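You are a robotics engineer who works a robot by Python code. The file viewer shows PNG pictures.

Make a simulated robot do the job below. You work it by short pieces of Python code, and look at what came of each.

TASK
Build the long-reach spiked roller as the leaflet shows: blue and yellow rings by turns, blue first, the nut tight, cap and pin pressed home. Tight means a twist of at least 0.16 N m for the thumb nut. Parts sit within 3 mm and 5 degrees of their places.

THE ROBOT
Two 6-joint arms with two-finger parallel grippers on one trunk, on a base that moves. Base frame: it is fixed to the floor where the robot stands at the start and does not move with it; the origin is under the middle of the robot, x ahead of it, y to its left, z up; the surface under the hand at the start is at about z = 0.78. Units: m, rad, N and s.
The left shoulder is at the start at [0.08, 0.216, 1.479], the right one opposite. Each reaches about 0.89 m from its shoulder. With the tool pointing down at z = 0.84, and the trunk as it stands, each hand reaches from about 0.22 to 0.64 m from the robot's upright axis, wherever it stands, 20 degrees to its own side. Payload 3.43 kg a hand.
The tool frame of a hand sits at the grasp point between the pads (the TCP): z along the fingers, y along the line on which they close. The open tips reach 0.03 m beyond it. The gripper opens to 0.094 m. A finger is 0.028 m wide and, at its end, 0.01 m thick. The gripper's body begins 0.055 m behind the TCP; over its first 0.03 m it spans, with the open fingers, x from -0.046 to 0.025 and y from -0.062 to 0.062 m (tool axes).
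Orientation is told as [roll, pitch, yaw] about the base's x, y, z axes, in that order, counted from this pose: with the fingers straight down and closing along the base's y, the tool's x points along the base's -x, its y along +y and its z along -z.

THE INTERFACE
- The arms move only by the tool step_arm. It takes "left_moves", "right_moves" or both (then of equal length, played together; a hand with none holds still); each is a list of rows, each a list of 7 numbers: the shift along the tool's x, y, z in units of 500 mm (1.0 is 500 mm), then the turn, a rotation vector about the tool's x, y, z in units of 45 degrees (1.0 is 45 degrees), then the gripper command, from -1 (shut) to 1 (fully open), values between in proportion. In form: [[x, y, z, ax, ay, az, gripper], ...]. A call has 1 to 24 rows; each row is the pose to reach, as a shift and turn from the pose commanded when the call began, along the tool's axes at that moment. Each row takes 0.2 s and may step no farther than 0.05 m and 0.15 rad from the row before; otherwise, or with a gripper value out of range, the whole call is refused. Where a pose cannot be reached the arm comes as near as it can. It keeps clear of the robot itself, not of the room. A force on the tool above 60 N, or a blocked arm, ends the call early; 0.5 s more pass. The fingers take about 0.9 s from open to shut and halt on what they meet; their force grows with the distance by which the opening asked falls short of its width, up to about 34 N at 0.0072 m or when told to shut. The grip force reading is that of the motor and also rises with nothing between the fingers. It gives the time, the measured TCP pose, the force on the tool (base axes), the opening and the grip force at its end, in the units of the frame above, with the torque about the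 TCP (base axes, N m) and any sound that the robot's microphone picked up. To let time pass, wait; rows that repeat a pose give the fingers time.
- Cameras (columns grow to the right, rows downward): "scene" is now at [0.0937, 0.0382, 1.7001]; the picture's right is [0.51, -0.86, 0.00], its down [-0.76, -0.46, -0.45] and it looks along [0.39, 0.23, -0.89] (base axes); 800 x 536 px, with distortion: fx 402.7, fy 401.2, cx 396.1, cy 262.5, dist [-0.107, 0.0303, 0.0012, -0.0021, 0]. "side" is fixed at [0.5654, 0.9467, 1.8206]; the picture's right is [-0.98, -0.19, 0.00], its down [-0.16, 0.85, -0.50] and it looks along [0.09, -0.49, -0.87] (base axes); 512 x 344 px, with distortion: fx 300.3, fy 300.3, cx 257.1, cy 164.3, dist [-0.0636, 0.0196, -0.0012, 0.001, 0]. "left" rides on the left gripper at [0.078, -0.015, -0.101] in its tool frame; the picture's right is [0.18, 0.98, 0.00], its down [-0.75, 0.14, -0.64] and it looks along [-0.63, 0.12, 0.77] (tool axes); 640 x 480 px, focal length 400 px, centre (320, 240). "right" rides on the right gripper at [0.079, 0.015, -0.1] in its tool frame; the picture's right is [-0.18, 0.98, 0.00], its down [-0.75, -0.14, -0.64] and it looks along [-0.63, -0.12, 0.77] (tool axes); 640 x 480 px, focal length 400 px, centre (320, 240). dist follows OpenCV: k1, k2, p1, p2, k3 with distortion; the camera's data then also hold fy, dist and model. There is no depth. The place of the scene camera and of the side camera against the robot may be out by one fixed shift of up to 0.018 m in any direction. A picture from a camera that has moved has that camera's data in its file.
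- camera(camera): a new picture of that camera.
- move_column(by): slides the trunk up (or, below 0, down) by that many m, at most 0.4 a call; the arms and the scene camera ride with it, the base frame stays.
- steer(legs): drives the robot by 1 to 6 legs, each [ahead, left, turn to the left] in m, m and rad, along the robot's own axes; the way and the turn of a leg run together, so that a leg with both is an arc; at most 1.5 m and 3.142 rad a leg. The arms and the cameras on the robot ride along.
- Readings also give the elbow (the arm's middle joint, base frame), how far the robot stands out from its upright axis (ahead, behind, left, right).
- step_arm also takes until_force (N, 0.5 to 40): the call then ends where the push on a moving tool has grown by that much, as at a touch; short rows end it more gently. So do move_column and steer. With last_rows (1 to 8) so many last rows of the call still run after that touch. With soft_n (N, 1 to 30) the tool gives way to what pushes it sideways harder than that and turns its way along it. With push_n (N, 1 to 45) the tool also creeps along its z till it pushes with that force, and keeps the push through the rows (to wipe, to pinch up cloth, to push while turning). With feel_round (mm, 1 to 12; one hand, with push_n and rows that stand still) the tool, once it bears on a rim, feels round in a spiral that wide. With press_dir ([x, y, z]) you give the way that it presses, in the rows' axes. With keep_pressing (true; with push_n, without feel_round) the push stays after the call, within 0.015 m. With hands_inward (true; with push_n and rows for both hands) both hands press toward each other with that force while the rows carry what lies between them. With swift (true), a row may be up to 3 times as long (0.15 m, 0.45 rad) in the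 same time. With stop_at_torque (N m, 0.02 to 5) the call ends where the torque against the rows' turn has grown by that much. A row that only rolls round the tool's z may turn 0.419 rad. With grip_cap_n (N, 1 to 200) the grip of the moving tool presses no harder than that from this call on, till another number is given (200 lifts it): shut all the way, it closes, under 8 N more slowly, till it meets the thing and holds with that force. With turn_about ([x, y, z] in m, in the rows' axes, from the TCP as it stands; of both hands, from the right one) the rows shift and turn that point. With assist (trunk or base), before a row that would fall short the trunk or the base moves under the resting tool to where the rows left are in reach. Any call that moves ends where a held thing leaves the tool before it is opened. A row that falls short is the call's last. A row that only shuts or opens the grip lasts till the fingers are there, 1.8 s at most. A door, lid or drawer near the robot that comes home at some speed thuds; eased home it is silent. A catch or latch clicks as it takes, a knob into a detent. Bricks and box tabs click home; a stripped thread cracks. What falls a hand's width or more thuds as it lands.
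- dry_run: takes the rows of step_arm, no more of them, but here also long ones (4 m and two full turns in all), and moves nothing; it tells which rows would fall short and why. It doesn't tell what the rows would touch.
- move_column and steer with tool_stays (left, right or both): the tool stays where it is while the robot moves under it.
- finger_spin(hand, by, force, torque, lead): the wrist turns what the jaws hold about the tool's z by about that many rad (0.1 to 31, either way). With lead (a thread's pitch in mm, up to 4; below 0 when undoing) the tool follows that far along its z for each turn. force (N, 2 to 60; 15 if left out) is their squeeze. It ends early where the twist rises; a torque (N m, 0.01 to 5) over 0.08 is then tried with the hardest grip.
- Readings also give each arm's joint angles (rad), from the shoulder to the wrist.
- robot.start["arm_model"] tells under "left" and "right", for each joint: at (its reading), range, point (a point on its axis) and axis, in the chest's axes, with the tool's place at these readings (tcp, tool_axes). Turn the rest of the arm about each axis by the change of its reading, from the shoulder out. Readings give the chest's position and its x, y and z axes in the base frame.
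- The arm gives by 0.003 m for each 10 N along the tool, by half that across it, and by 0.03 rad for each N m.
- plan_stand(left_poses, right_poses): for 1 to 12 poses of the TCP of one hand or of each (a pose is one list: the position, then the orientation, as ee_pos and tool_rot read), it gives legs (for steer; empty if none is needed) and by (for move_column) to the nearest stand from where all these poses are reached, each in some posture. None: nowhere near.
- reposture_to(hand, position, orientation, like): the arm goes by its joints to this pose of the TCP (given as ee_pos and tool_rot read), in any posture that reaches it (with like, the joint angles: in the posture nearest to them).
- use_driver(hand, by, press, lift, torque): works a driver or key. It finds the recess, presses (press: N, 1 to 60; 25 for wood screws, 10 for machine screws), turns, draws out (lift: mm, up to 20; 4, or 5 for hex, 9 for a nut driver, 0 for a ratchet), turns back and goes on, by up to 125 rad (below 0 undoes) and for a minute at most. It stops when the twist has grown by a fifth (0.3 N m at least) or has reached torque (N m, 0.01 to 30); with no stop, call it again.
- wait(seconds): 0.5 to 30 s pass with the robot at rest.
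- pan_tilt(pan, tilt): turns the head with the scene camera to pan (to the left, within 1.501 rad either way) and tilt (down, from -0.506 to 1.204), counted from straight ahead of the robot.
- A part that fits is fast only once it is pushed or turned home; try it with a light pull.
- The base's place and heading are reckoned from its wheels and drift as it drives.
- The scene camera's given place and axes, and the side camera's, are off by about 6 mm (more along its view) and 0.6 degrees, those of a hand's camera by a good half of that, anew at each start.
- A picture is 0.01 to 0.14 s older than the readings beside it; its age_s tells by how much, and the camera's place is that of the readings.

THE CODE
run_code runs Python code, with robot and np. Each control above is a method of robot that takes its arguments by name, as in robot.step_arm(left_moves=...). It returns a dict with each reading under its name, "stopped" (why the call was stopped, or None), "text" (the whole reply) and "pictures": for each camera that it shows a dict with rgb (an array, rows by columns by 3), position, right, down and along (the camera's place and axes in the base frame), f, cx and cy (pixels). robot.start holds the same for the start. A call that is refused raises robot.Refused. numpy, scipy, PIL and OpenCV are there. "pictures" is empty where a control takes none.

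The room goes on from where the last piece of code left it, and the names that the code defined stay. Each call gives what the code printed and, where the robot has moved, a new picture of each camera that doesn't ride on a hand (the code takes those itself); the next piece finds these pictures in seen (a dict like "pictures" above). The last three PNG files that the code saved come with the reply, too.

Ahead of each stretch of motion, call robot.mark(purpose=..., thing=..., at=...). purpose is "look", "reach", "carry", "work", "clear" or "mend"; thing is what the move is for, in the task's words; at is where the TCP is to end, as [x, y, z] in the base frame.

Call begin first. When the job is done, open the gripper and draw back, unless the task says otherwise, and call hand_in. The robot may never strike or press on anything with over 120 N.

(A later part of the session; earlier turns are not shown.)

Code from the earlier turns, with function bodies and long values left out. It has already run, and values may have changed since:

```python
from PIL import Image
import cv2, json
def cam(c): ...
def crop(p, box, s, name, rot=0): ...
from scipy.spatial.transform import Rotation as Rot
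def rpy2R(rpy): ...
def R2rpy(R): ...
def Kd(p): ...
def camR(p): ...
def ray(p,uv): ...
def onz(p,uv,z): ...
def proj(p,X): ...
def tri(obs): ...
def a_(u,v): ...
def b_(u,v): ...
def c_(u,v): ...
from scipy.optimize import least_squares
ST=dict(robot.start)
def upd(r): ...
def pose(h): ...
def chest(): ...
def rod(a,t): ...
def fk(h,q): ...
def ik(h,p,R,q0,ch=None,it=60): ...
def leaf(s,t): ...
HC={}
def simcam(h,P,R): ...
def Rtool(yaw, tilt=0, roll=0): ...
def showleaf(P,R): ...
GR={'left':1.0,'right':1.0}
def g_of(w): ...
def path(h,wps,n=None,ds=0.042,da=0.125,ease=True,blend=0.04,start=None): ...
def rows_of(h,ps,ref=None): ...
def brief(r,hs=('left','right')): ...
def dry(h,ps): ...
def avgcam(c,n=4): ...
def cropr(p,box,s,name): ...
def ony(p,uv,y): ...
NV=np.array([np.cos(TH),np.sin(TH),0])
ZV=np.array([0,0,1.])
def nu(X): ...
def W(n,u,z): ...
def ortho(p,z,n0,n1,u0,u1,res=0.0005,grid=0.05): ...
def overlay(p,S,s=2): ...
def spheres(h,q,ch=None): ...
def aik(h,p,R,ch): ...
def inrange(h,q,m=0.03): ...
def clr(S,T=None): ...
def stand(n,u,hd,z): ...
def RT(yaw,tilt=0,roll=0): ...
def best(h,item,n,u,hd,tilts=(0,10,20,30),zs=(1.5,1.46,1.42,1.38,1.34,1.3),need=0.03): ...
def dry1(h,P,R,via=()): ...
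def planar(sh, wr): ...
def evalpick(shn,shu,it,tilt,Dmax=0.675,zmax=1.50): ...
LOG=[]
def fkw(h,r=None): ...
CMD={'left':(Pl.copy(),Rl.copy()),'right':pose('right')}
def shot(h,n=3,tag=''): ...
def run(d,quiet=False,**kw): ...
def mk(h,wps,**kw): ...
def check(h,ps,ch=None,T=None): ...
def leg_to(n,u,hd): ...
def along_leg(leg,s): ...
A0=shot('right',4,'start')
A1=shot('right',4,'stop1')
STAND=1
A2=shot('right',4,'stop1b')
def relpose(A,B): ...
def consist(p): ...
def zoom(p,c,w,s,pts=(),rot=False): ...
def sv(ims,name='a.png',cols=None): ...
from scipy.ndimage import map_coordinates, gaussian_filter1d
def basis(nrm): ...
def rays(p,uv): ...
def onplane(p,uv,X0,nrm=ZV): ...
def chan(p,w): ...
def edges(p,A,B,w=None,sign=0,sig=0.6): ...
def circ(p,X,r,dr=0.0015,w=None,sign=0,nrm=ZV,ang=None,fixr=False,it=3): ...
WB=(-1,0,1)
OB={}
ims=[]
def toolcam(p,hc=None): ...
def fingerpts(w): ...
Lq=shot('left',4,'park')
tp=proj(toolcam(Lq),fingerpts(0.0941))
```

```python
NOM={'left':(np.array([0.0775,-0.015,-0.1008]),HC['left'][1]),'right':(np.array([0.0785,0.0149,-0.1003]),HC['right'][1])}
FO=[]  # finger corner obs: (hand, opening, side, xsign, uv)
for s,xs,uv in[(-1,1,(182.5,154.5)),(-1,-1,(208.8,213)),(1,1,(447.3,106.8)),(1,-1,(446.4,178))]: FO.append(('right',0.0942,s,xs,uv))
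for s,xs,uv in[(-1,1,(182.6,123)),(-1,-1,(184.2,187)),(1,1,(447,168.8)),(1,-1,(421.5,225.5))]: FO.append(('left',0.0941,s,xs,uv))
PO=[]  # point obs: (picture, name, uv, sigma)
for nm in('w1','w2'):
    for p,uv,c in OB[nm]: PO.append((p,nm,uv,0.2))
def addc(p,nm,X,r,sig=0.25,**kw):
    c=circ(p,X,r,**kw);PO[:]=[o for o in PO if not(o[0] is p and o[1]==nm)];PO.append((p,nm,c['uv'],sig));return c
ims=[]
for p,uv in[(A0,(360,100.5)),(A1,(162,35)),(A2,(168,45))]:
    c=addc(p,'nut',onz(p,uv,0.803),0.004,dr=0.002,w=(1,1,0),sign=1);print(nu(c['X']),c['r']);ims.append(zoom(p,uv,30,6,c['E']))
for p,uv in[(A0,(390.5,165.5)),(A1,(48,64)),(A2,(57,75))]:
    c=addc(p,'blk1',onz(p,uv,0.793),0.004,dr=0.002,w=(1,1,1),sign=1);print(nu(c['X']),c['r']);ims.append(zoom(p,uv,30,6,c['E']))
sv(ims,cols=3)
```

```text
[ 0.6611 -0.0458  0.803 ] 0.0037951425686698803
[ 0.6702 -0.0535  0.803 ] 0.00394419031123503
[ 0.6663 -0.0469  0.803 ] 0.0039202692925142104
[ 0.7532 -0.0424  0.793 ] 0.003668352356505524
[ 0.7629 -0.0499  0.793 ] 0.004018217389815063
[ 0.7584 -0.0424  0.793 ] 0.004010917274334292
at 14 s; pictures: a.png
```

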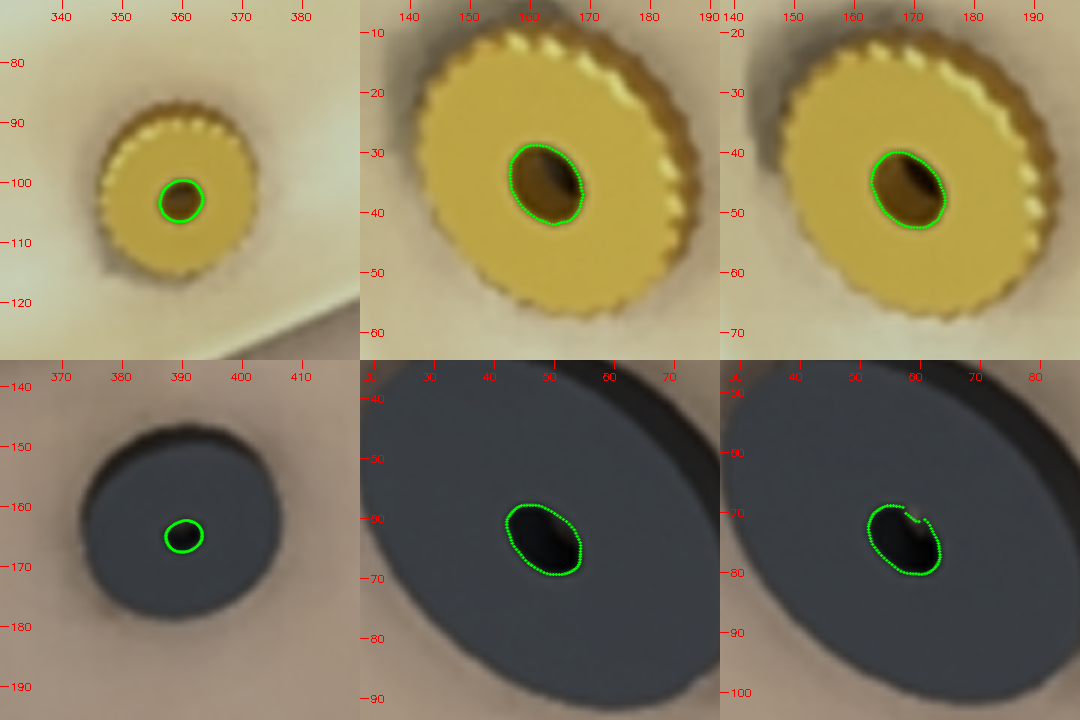

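```python
WCAM=0.6
def toolpose(p):
    c,C=NOM[p['hand']];U,_,Vt=np.linalg.svd(camR(p)@C.T);R=U@Vt
    R=R@Rot.from_rotvec((1-WCAM)*Rot.from_matrix(R.T@p['tcp'][1]).as_rotvec()).as_matrix()
    P=WCAM*(p['position']-R@c)+(1-WCAM)*p['tcp'][0]
    return P,R
CAL={h:NOM[h] for h in NOM};LM={};ZP={};LO=[];DRIFT={};FG=np.zeros(2)
SP,SR=0.0004,0.001
def rv(v): 
    t=np.linalg.norm(v);return np.eye(3) if t<1e-12 else rod(v/t,t)
def pin(c,C,X):
    x=(np.atleast_2d(X)-c)@C;return 400.5*x[:,:2]/x[:,2:]+[320,240]
def bundle(verbose=True):
    """PO: points; LO: (picture,name,[pixels on the centre line],sigma) for upright lines through landmark name"""
    global FG
    pics=[]
    for o in PO+LO:
        if not any(o[0] is q for q in pics): pics.append(o[0])
    pi={id(p):i for i,p in enumerate(pics)};TP=[toolpose(p) for p in pics]
    names=sorted({o[1] for o in PO+LO});stands=sorted({p['stand'] for p in pics}-{STAND})
    X0=[]
    for nm in names:
        if nm not in LM:
            o=[o for o in PO if o[1]==nm][-1];LM[nm]=onz(cc(o[0]),o[2],ZP.get(nm,(0.795,))[0])
        X0.append(LM[nm])
    X0=np.array(X0);piv=W(0.5,0.1,0)
    o1=14;o2=o1+3*len(stands);o3=o2+6*len(pics)
    def unpack(v):
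        cal={h:(NOM[h][0]+v[6*i:6*i+3],rv(v[6*i+3:6*i+6])@NOM[h][1]) for i,h in enumerate(('left','right'))}
        dr={s:(np.r_[v[o1+3*i:o1+3*i+2],0],rv(ZV*v[o1+3*i+2])) for i,s in enumerate(stands)};dr[STAND]=(np.zeros(3),np.eye(3))
        tp=[];cs=[]
        for i,p in enumerate(pics):
            d=v[o2+6*i:o2+6*i+6];t,Q=dr[p['stand']]
            P=piv+Q@(TP[i][0]+d[:3]-piv)+t;R=Q@rv(d[3:])@TP[i][1];c,C=cal[p['hand']];tp.append((P,R));cs.append((P+R@c,R@C))
        return cal,dr,tp,cs,dict(zip(names,X0+v[o3:].reshape(-1,3)))
    def res(v,parts=False):
        cal,dr,tp,cs,L=unpack(v)
        a=[(pin(*cs[pi[id(p)]],L[nm])[0]-uv)/sg for p,nm,uv,sg in PO]
        b=[(pin(*cal[h],np.array([xs*(0.014+v[13]),s*(w/2+v[12]),0.03]))[0]-uv)/0.7 for h,w,s,xs,uv in FO]
        l=[]
        for p,nm,uvs,sg in LO:
            e=pin(*cs[pi[id(p)]],np.array([L[nm],L[nm]-ZV*0.03]));d=e[1]-e[0];d/=np.linalg.norm(d);l.append((np.array(uvs)-e[0])@[d[1],-d[0]]/sg)
        pr=[v[:12]/np.tile([0.003]*3+[0.005]*3,2),v[12:14]/0.0007,v[o1:o2]/np.tile([0.02,0.02,0.03],len(stands)),v[o2:o3]/np.tile([SP]*3+[SR]*3,len(pics)),v[o3:]/0.05]
        z=[[(L[nm][2]-ZP[nm][0])/ZP[nm][1]] for nm in ZP if nm in L]
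        if parts: return a,b,l,pr
        return np.concatenate(a+b+l+pr+z)
    f=least_squares(res,np.zeros(o3+3*len(names)),x_scale=1e-3,method='trf',loss='soft_l1',f_scale=2.5,max_nfev=25)
    cal,dr,tp,cs,L=unpack(f.x);CAL.update(cal);LM.update(L);DRIFT.update(dr);FG=f.x[12:14]
    for i,p in enumerate(pics): p['fit']=(STAND,tp[i])
    cov=np.linalg.inv(f.jac.T@f.jac);sd=np.sqrt(np.diag(cov));a,b,l,pr=res(f.x,True)
    if verbose:
        for i,h in enumerate(('left','right')): print(h,'d mm,mrad',(f.x[6*i:6*i+6]*1e3).round(1),'sd',(sd[6*i:6*i+6]*1e3).round(1))
        print('finger',(FG*1e3).round(2),'drift',(f.x[o1:o2]*1e3).round(1),'rms pts',np.sqrt(np.mean(np.square(a))).round(2),'fing',np.sqrt(np.mean(np.square(b))).round(2),'pose',np.sqrt(np.mean(np.square(pr[3]))).round(2),'lines',[x.round(1).tolist() for x in l][-4:])
        for o,e in zip(PO,a):
            if abs(e).max()>2.5: print('  outlier',o[0]['tag'],o[1],e.round(1))
        for i,nm in enumerate(names):
            if verbose is True or nm in verbose: print('  ',nm,nu(L[nm]),(sd[o3+3*i:o3+3*i+3]*1e3).round(1))
def tpose(p): return p['fit'][1] if 'fit' in p and p['fit'][0]==STAND else toolpose(p)
def cc(p):
    P,R=tpose(p);c,C=CAL[p['hand']];q=dict(p);C=R@C;q.update(position=P+R@c,right=C[:,0],down=C[:,1],along=C[:,2]);return q
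def addc(p,nm,X,r,sig=0.25,**kw):
    c=circ(cc(p),X,r,**kw);PO[:]=[o for o in PO if not(o[0] is p and o[1]==nm)];PO.append((p,nm,c['uv'],sig));return c
bundle()
for nm in('w1','w2'): print([o[2]['ang']*np.linalg.norm(LM[nm]-cc(o[0])['position']) for o in OB[nm]])
```

```text
left d mm,mrad [ 0.4  2.5  1.7  1.6 -1.2 -3.6] sd [1.  0.8 1.3 4.4 4.8 3.3]
right d mm,mrad [-5.1  0.1 -1.3 -1.9 -5.5 -2. ] sd [1.  0.5 1.2 2.3 2.4 3. ]
finger [ 0.28 -0.53] drift [-5.8  3.8 11.1] rms pts 0.15 fing 1.02 pose 0.17 lines []
   blk1 [ 0.7608 -0.0348  0.7906] [2.6 1.6 4.5]
   nut [ 0.6676 -0.0395  0.8005] [1.4 1.1 4.2]
   w1 [0.6686 0.071  0.7888] [0.8 1.8 3.3]
   w2 [0.6495 0.0252 0.7892] [0.8 1.5 3.4]
[np.float64(0.008041944580809198), np.float64(0.007948997282504283), np.float64(0.007993174709831997)]
[np.float64(0.007999756566776872), np.float64(0.00796088573958174), np.float64(0.007929322932354228)]
at 14 s; pictures: none, as the robot has not moved
```

```python
P2=W(0.6495,0.0195,0.862)
robot.mark(purpose='reach',thing='washer',at=W(0.6495,0.0195,0.818).tolist())
ps=mk('right',[(P2,RT(90),g_of(0.034))],n=6);check('right',ps)
run({'right':ps})
A3=shot('right',4,'stop2');consist(A3)
def fpts(p):
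    c,C=CAL[p['hand']];return pin(c,C,np.array([[xs*(0.014+FG[1]),s*(p['open']/2+FG[0]),0.03] for s in(-1,1) for xs in(1,-1)]))
sv(zoom(A3,(320,150),150,4,list(fpts(A3))+[proj(cc(A3),LM[k]) for k in('w1','w2')]))
```

```text
rows 6 leaflet clearance 0.173 at 2 max dq 0.18 q_end [-0.14  0.46  0.    0.89  0.   -1.35 -0.73]
t 15.7 stopped: None
  right [0.6213, 0.1901, 0.8623] [  0.    0.2 105.3] F [-0.3, 0.2, -0.3] T [0.04, 0.0, 0.04] open 0.0338 ff 0.1
  >> ["right joints allow a turn about the tool's z of: [3.665, -2.269]"]
stop2 tcp [  80.2   14.3 -101. ] [-4.2 -3.4 -3.7] | fk [  79.3   15.  -100.2] [-4.5 -1.8 -1.8] | cmd [  81.    14.4 -101.6] [-4.2  0.6 -2.1]
at 16 s; pictures: scene, side, a.png
```

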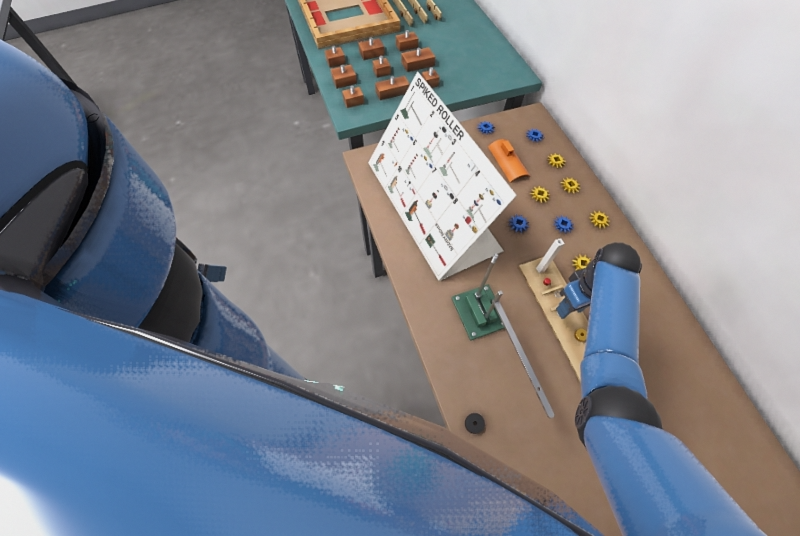

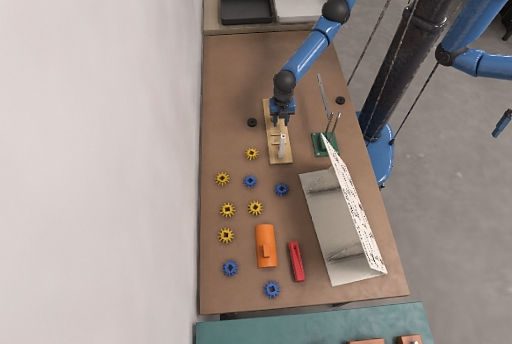

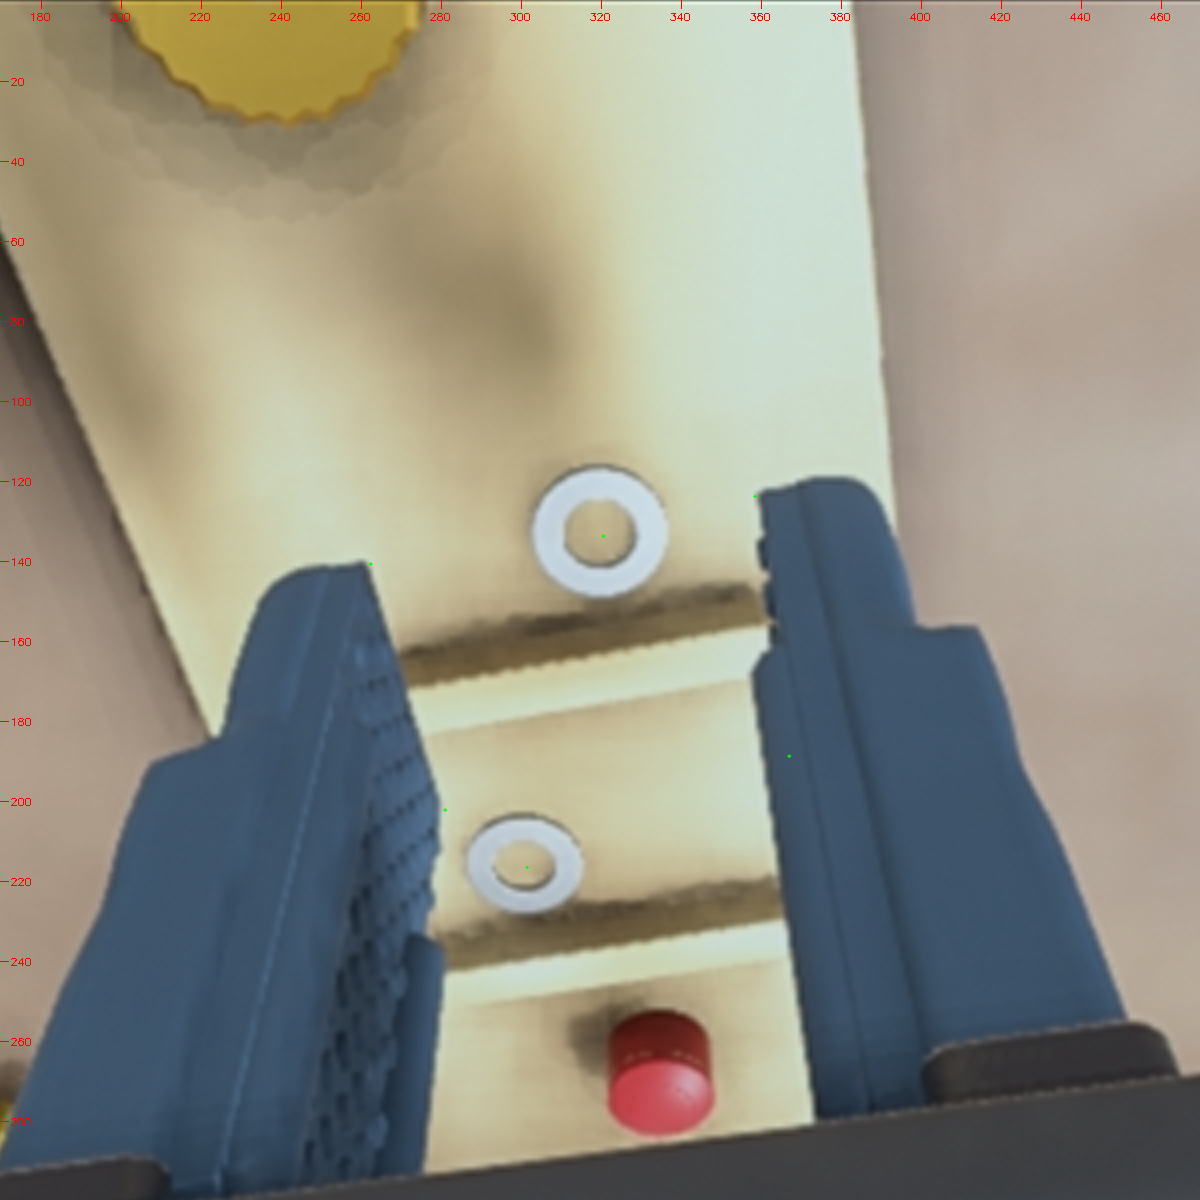

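```python
for s,xs,uv in[(-1,1,(261.3,140.2)),(-1,-1,(280,201)),(1,1,(359.2,122.6))]: FO.append(('right',0.0338,s,xs,uv))
for k in('w1','w2'):
    c=addc(A3,k,LM[k],0.008,w=WB,sign=-1);OB[k].append((A3,c['uv'],c));ci=circ(cc(A3),LM[k],0.0042,dr=0.001,w=WB,sign=1);print(c['r'],ci['r'],c['uv'],ci['uv'])
ZP['w1']=ZP['w2']=(0.7895,0.002)
bundle()
for nm in('w1','w2'): print([o[2]['ang']*np.linalg.norm(LM[nm]-cc(o[0])['position']) for o in OB[nm]])
print('tcp',nu(tpose(A3)[0]),np.degrees(R2rpy(tpose(A3)[1])))
zb=LM['w2'][2]-0.0014
for uv in[(280,161),(355,146)]: print('rail foot',nu(onz(cc(A3),uv,zb)))
for uv in[(280,170.5),(360,156)]: print('rail top',nu(onz(cc(A3),uv,zb+0.008)),nu(onz(cc(A3),uv,zb+0.01)))
for uv in[(285,231.5),(360,219.5),]: print('rail2 foot',nu(onz(cc(A3),uv,zb)))
for uv in[(280,182),(355,169.5)]: print('rail top back',nu(onz(cc(A3),uv,zb+0.008)),nu(onz(cc(A3),uv,zb+0.01)))
q=aik('right',W(0.6495,0.0195,0.816),RT(90),chest());print(q)
```

```text
0.0080357053013665 0.004074269458651517 [300.602  216.0328] [300.5446 215.9708]
0.008015698907316756 0.004101633722022505 [319.3777 133.1229] [319.3937 132.9675]
left d mm,mrad [ 1.   2.4  0.6  1.6 -1.  -3.7] sd [0.7 0.8 0.8 4.4 4.7 3.2]
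right d mm,mrad [-4.6  0.3 -2.4 -1.6 -6.3 -1.2] sd [0.6 0.4 0.7 1.6 1.8 2.5]
finger [ 0.68 -0.45] drift [-5.7  3.8 10.9] rms pts 0.13 fing 0.98 pose 0.19 lines []
   blk1 [ 0.7616 -0.0351  0.7907] [1.3 0.9 2.1]
   nut [ 0.6681 -0.0398  0.8004] [0.7 0.6 1.9]
   w1 [0.669  0.0709 0.7892] [0.4 0.8 1.1]
   w2 [0.6499 0.0251 0.7894] [0.4 0.6 1.2]
[np.float64(0.008055713031368735), np.float64(0.007969520720662948), np.float64(0.008013833800705496), np.float64(0.008071151250410127)]
[np.float64(0.008017714471514018), np.float64(0.007986471298907635), np.float64(0.007954872491607099), np.float64(0.008060684523824047)]
tcp [0.6495 0.0175 0.8628] [  0.1474   0.1098 105.4374]
rail foot [0.672  0.0367 0.788 ]
rail foot [0.6343 0.0355 0.788 ]
rail top [0.6716 0.0375 0.796 ] [0.6711 0.0364 0.798 ]
rail top [0.6327 0.0369 0.796 ] [0.6327 0.0358 0.798 ]
rail2 foot [0.6803 0.0809 0.788 ]
rail2 foot [0.6373 0.0803 0.788 ]
rail top back [0.6732 0.0438 0.796 ] [0.6727 0.0426 0.798 ]
rail top back [0.6359 0.0437 0.796 ] [0.6359 0.0425 0.798 ]
[-0.1432  0.5809  0.      0.5215  0.     -1.1024 -0.7279]
at 16 s; pictures: none, as the robot has not moved
```

```python
def sync(h,p=None):
    p=p or LOG[-1];assert p['hand']==h
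    CMD[h]=tpose(p)
def line(h,P,R=None,n=4,g=None,start=None):
    P0,R0=start or CMD[h];R=R0 if R is None else R;w=Rot.from_matrix(R0.T@R).as_rotvec();g=GR[h] if g is None else g
    return [(P0+(np.array(P)-P0)*(i+1)/n,R0@rv(w*(i+1)/n),g) for i in range(n)]
sync('right',A3)
run({'right':mk('right',[(W(0.6499,0.0192,0.8235),RT(90),g_of(0.027))],n=3)})
r=run({'right':line('right',W(0.6499,0.0192,0.8135),n=10)},until_force=2.5)
A4=shot('right',4,'touch');consist(A4);print(nu(toolpose(A4)[0]))
sv(zoom(A4,(320,170),80,6,list(fpts(A4))+[proj(cc(A4),LM[k]) for k in('w1','w2')]))
```

```text
t 17.0 stopped: None
  right [0.6208, 0.1921, 0.8225] [ -0.2  -0.4 105.4] F [-0.7, 0.1, -0.3] T [0.04, 0.02, 0.01] open 0.0267 ff 0.1
  >> ["right joints allow a turn about the tool's z of: [3.665, -2.269]"]
t 18.7 stopped: stopped in row 6 (right hand): the force on the tool changed by as much as was asked; the commanded pose now lies on the row's line, as far along as the tool got
  right [0.6218, 0.1919, 0.8182] [ -0.1  -0.4 105.4] F [0.0, 0.0, 0.6] T [0.0, 0.01, 0.01] open 0.0267 ff 0.2
  >> ["right joints allow a turn about the tool's z of: [3.665, -2.269]", "stopped in row 6 (right hand): the force on the tool changed by as much as was asked; the commanded pose now lies on the row's line, as far along as the tool got"]
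touch tcp [  77.9   13.5 -101.2] [-3.6  0.6 -3. ] | fk [  78.6   14.7 -100. ] [-2.5 -2.6 -3.4] | cmd [  77.9   13.5 -101.2] [-3.6  0.6 -3. ]
[0.6511 0.0203 0.8187]
at 19 s; pictures: scene, side, a.png
```

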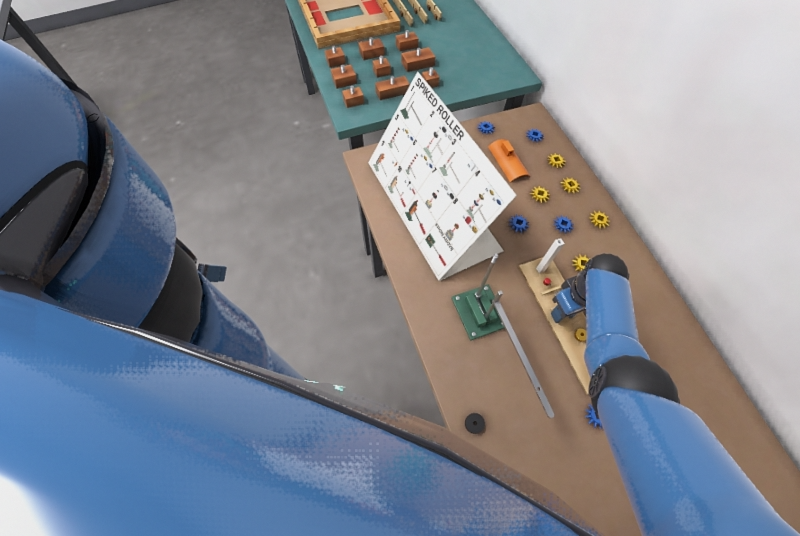

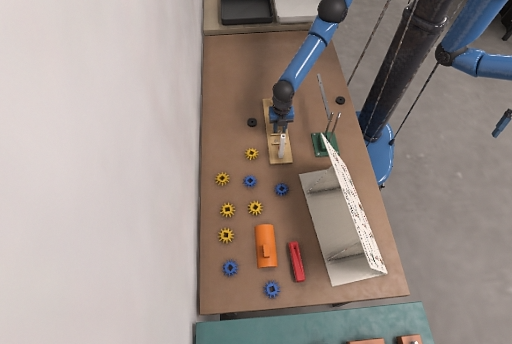

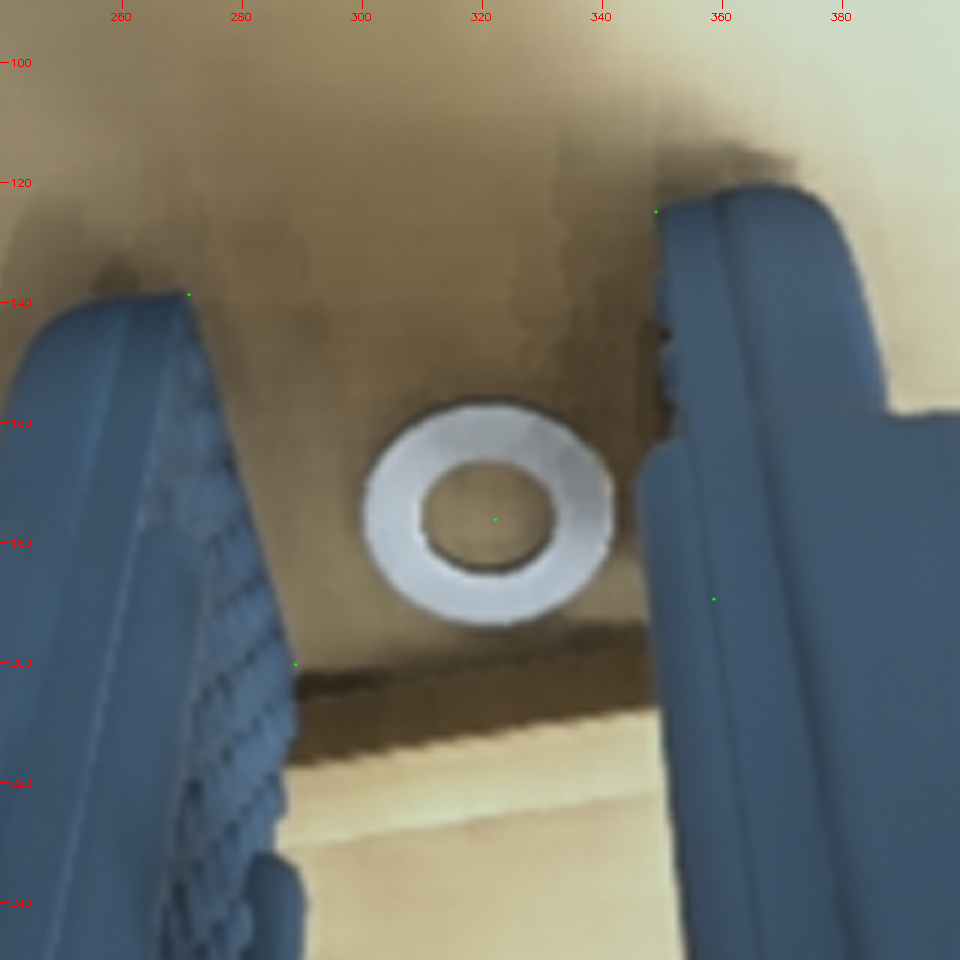

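```python
c=addc(A4,'w2',LM['w2'],0.008,w=WB,sign=-1);OB['w2'].append((A4,c['uv'],c))
P,R=CMD['right']
r=run({'right':[(P-ZV*0.0003,R,-1.0)]*2},grip_cap_n=16)
A5=shot('right',4,'grip w2')
sv(zoom(A5,(320,170),80,6))
```

```text
t 20.1 stopped: None
  right [0.6216, 0.1924, 0.8181] [  0.1  -0.1 105.4] F [-0.1, 0.1, 1.9] T [0.02, 0.0, 0.02] open 0.0144 ff 16.5
  >> ["right joints allow a turn about the tool's z of: [3.665, -2.269]"]
at 20 s; pictures: scene, side, a.png
```

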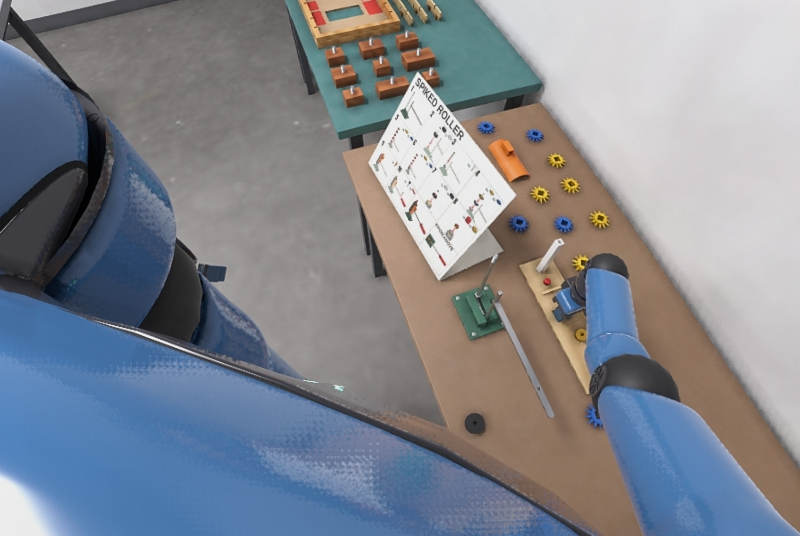

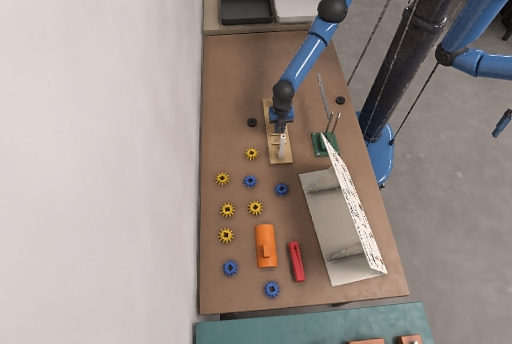

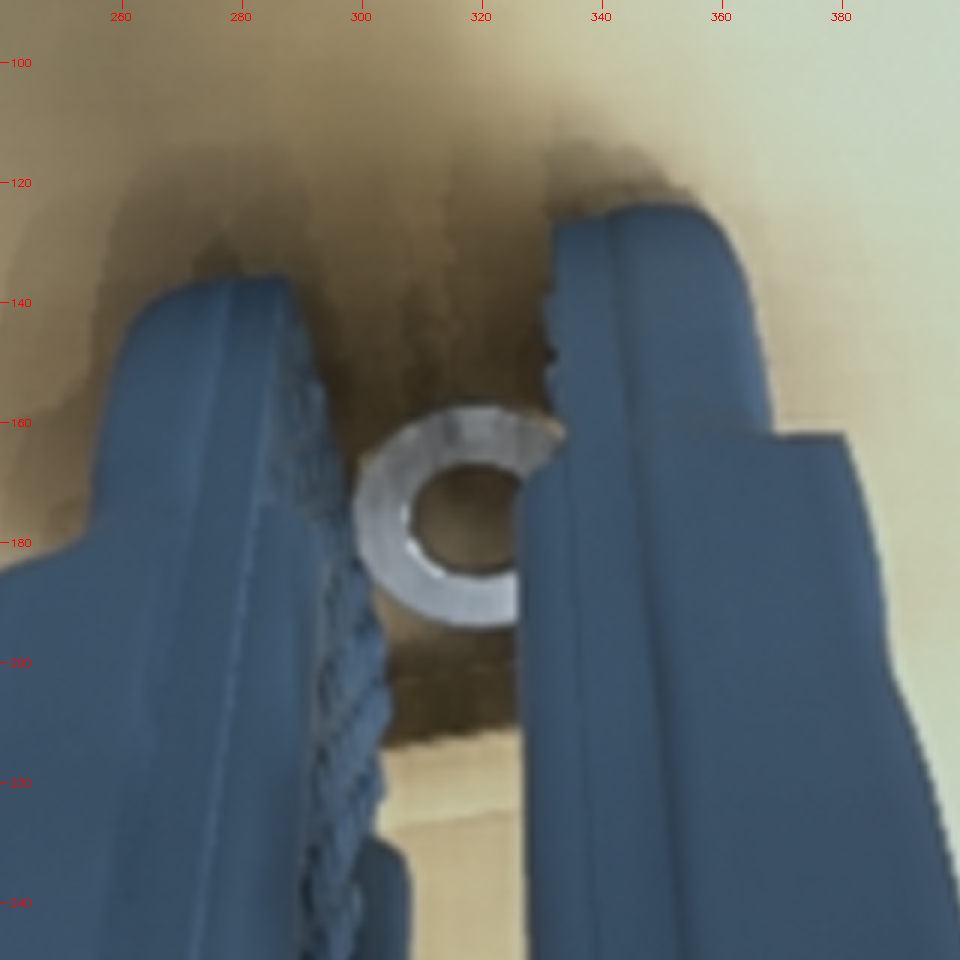

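```python
def column(by,**kw):
    z0=ST['chest position'][2];r=upd(robot.move_column(by=by,**kw));dz=by if not r['stopped'] else r['chest position'][2]-z0
    for h in CMD:
        if kw.get('tool_stays') not in(h,'both'): CMD[h]=(CMD[h][0]+ZV*dz,CMD[h][1])
    print('column',r['stopped'],r['chest position'],r['trunk travel left (down, up)']);return r
robot.mark(purpose='carry',thing='washer',at=W(0.47,0.125,1.0).tolist())
column(0.026)
ps=mk('right',[(W(0.63,0.03,0.95),None),(W(0.535,0.115,1.066),RT(90))]);check('right',ps)
run({'right':ps})
A6=shot('right',4,'stop3');consist(A6)
sv([cv2.resize(A6['rgb'][:330],None,fx=2.2,fy=2.2,interpolation=cv2.INTER_CUBIC)])
print(proj(cc(A6),W(0.469,0.1305,1.019)))
```

```text
column None [0.1783, -0.1976, 1.505] [-0.837, 0.003]
rows 9 leaflet clearance 0.095 at 7 max dq 0.22 q_end [-0.44  0.49  0.    1.42 -0.   -1.91 -0.43]
t 23.3 stopped: None
  right [0.4833, 0.2551, 1.0641] [ -0.1   0.3 105.4] F [-0.2, 0.2, -0.5] T [0.04, -0.02, 0.05] open 0.0139 ff 16.5
  >> ["right joints allow a turn about the tool's z of: [3.316, -2.443]"]
stop3 tcp [  79.1   15.8 -101.1] [-1.8 -2.4 -1.2] | fk [ 79.1  16.5 -99.5] [-2.7  0.7 -0.7] | cmd [ 75.9  17.1 -99.7] [-0.8  3.6 -1.6]
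[478.0031 148.8575]
at 23 s; pictures: scene, side, a.png
```

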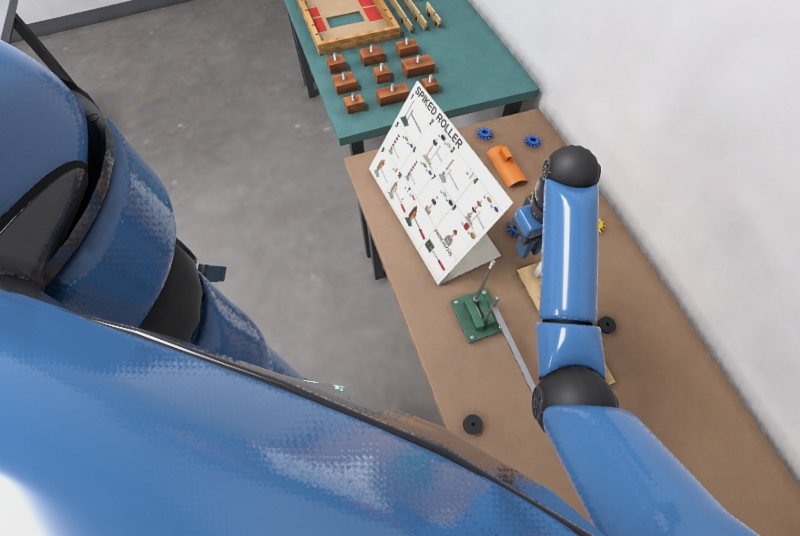

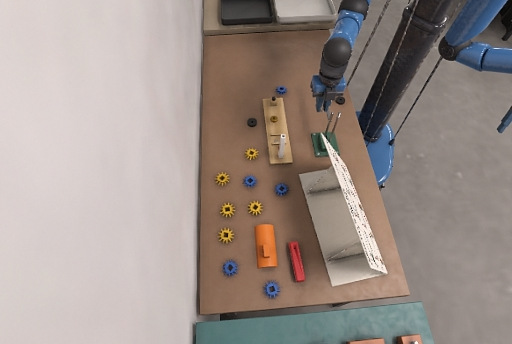

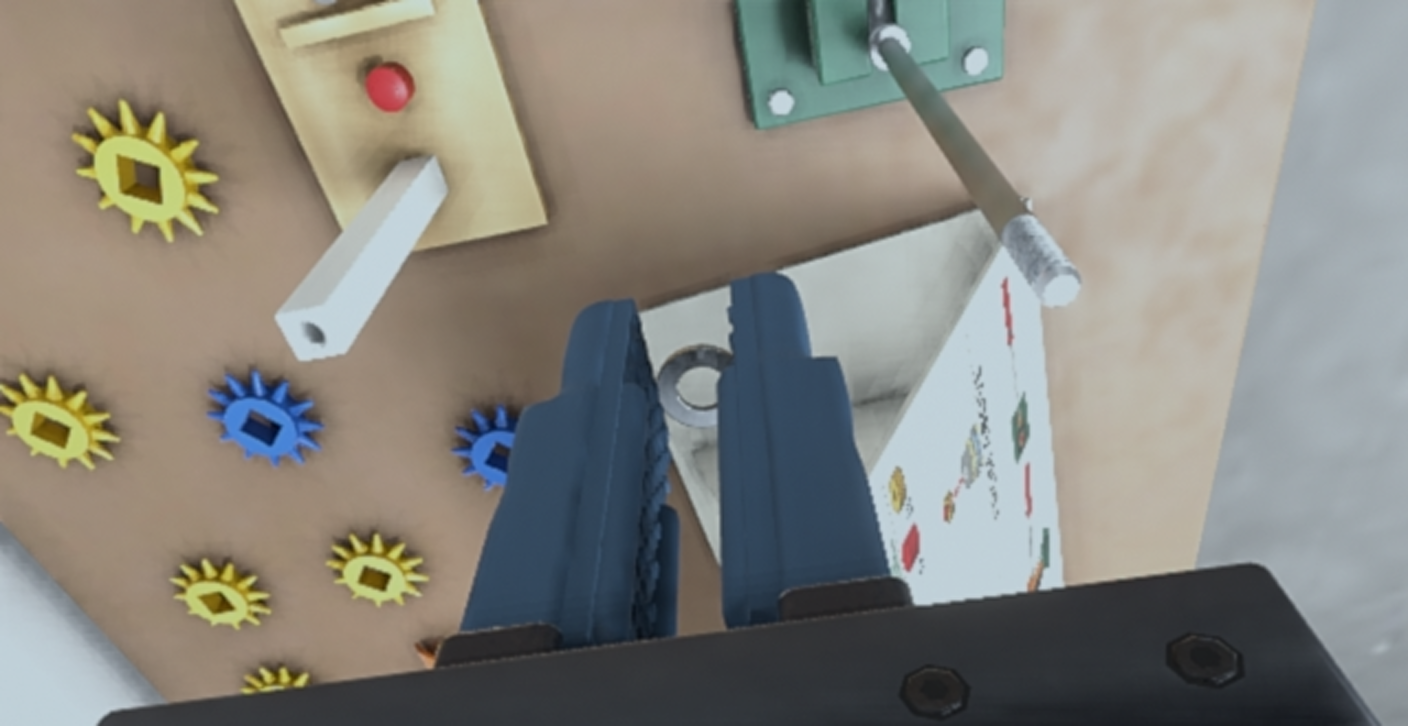

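```python
sv([zoom(A6,(472,118),32,10),zoom(A6,(318,175),32,10),zoom(A6,(404,30),32,10),zoom(A6,(145,145),32,10)],cols=2)
```

```text
at 23 s; pictures: a.png
```

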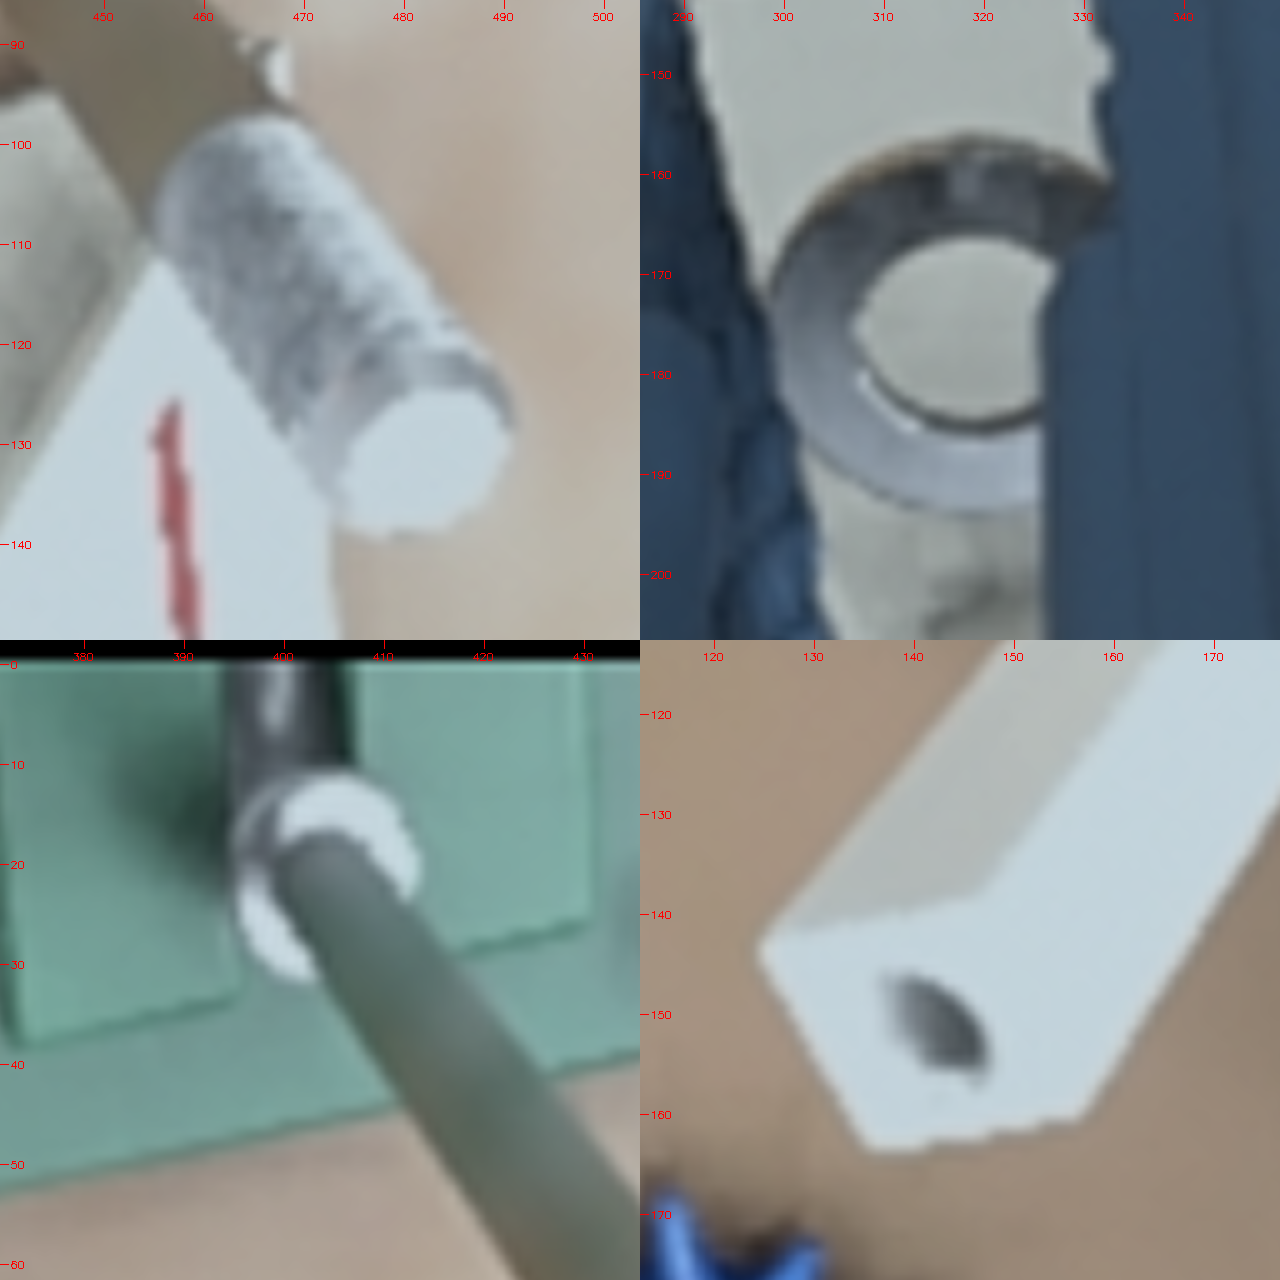

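```python
def shaft(p,X,z0,z1,r=0.004,n=14,dr=0.0015,w=None):
    """edges of an upright rod near X between heights z0..z1; returns mid pixels, angular half widths, heights, edge pixels"""
    q=cc(p);zs=np.linspace(z0,z1,n);C=np.c_[np.full(n,X[0]),np.full(n,X[1]),zs]
    d=(X-q['position'])[:2];D=np.linalg.norm(d);s=np.array([-d[1],d[0],0])/D
    E=[];az=[]
    for sg in(-1,1):
        e,st=edges(q,proj(q,C+sg*s*(r-dr)),proj(q,C+sg*s*(r+dr)),w);v=rays(q,e);E.append(e);az.append(np.arctan2(v[:,:2]@s[:2],v[:,:2]@d/D))
    mid=(az[0]+az[1])/2;hw=(az[1]-az[0])/2
    M=proj(q,C+np.outer(np.tan(mid)*D,s))
    return M,np.sin(hw)*D,np.tan(mid)*D,np.r_[E[0],E[1]]
X=onz(cc(A6),(482,131.7),1.019);print(nu(X))
for z in(1.019,1.025,1.03):
    X=onz(cc(A6),(482,131.7),z);M,hw,off,E=shaft(A6,X,z-0.16,z-0.01);print(z,nu(X),(hw*1e3).round(2),(off*1e3).round(2))
for z in(0.825,0.83,0.835): print(nu(onz(cc(A6),(404.3,21),z)))
sv(zoom(A6,(450,80),70,6,E))
```

```text
[0.4679 0.1232 1.019 ]
1.019 [0.4679 0.1232 1.019 ] [3.88 3.85 3.85 3.97 3.83 3.9  3.88 3.85 3.87 3.88 3.87 3.79 3.93 3.76] [-0.02 -0.08 -0.04  0.09  0.02 -0.05 -0.02 -0.    0.01  0.   -0.01 -0.07
  0.03  0.01]
1.025 [0.47  0.12  1.025] [3.74 3.56 3.63 3.71 3.68 3.71 3.73 3.71 3.7  3.75 3.73 3.7  3.7  3.63] [-0.03 -0.24  0.03 -0.01 -0.   -0.01 -0.01  0.02  0.02 -0.03 -0.   -0.02
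  0.07  0.04]
1.03 [0.4716 0.1173 1.03  ] [3.49 3.58 3.57 3.55 3.44 3.56 3.58 3.58 3.58 3.62 3.85 3.66 3.55 3.55] [-0.09 -0.03 -0.08 -0.02 -0.11  0.02 -0.01 -0.03  0.01 -0.01 -0.22  0.09
  0.01  0.06]
[0.4675 0.1228 0.825 ]
[0.4682 0.1217 0.83  ]
[0.469  0.1205 0.835 ]
at 23 s; pictures: a.png
```

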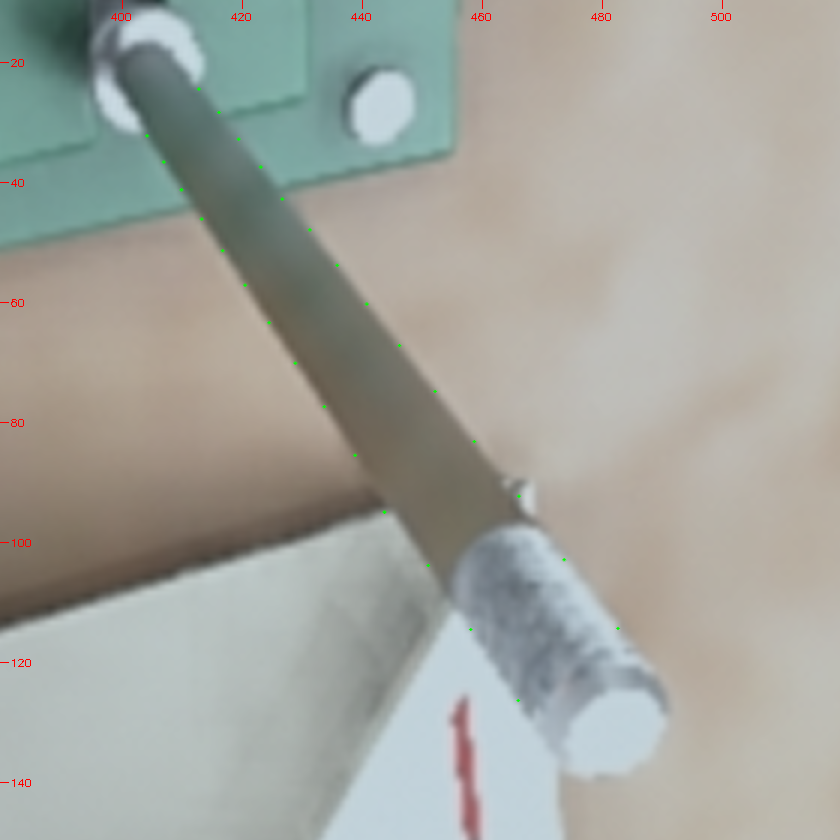

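```python
def sync(h,p=None,gain=0.3):
    p=p or LOG[-1];assert p['hand']==h
    P,R=tpose(p);R0=CMD[h][1];CMD[h]=(P,R0@rv(gain*Rot.from_matrix(R0.T@R).as_rotvec()))
def held(p,x0,z,r,**kw):
    """circle of a held part, in the tool frame"""
    q=toolcam(p,CAL[p['hand']]);return circ(q,np.array([x0[0],x0[1],z]),r,**kw)
PO.append((A6,'tip',np.array([482,131.7]),0.4));LM['tip']=W(0.4665,0.125,1.015)
M,hw,off,E=shaft(A6,onz(cc(A6),(482,131.7),1.019),0.86,1.0);LO.append((A6,'tip',np.array([np.median(M[:5],0),np.median(M[-5:],0)])[:0].reshape(0,2),0.3));LO.pop()
def addline(p,nm,z0,z1,r=0.004,sig=0.25,dr=0.0015,X=None):
    X=LM[nm] if X is None else X
    M,hw,off,E=shaft(p,X,z0,z1,r,dr=dr);q=cc(p);d=(X-q['position'])[:2];s=np.array([-d[1],d[0],0])/np.linalg.norm(d)
    ok=abs(hw-np.median(hw))<0.00012;o=np.median(off[ok]);zm=np.linspace(z0,z1,len(hw))[ok].mean()
    LO[:]=[l for l in LO if not(l[0] is p and l[1]==nm)];LO.append((p,nm,np.array([proj(q,np.array([X[0],X[1],zm])+o*s)]),sig))
    print('line',p['tag'],'hw',round(np.median(hw[ok])*1e3,3),'off',round(o*1e3,2),'n',ok.sum(),'sd',(off[ok].std()*1e3).round(2));return E
addline(A6,'tip',0.88,1.0,X=onz(cc(A6),(482,131.7),1.017))
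for p in(A4,A5,A6):
    c=held(p,(-0.005,0),0.0287,0.008,ang=np.r_[150:300:5],fixr=True);ci=held(p,(-0.005,0),0.0287,0.0041,dr=0.001,ang=np.r_[-100:30:5],fixr=True);print(c['X'],c['uv'],ci['X'],ci['uv'])
sv(zoom(A6,(318,175),32,12,list(c['E'])+list(ci['E'])),'b.png')
sync('right',A6)
P4=W(0.467,0.127,1.068)
run({'right':mk('right',[(P4,RT(90))],n=4)})
A7=shot('right',4,'stop4');consist(A7)
sv(zoom(A7,(310,110),110,5,[proj(cc(A7),LM['tip'])]))
```

```text
line stop3 hw 3.924 off 0.01 n 12 sd 0.03
[-0.0041  0.001   0.0287] [321.3316 175.8253] [-0.004   0.0007  0.0287] [320.4506 175.7716]
[-0.0041  0.0003  0.0287] [319.4296 176.1155] [-0.004  -0.0001  0.0287] [318.6062 176.1824]
[-0.0038  0.0001  0.0287] [319.0172 175.5672] [-0.0039 -0.0001  0.0287] [318.4041 175.8576]
t 24.5 stopped: None
  right [0.4176, 0.2469, 1.0691] [ -0.1   0.2 105.4] F [0.4, -0.3, -0.5] T [0.01, 0.04, 0.02] open 0.0139 ff 16.0
  >> ["right joints allow a turn about the tool's z of: [3.316, -2.618]"]
stop4 tcp [  78.3   14.2 -100.3] [-1.5 -2.3 -1.5] | fk [ 77.7  15.5 -99.8] [-2.4 -1.8 -3.1] | cmd [  77.8   13.1 -101.7] [-0.5  1.7 -1.9]
at 24 s; pictures: scene, side, b.png, a.png
```

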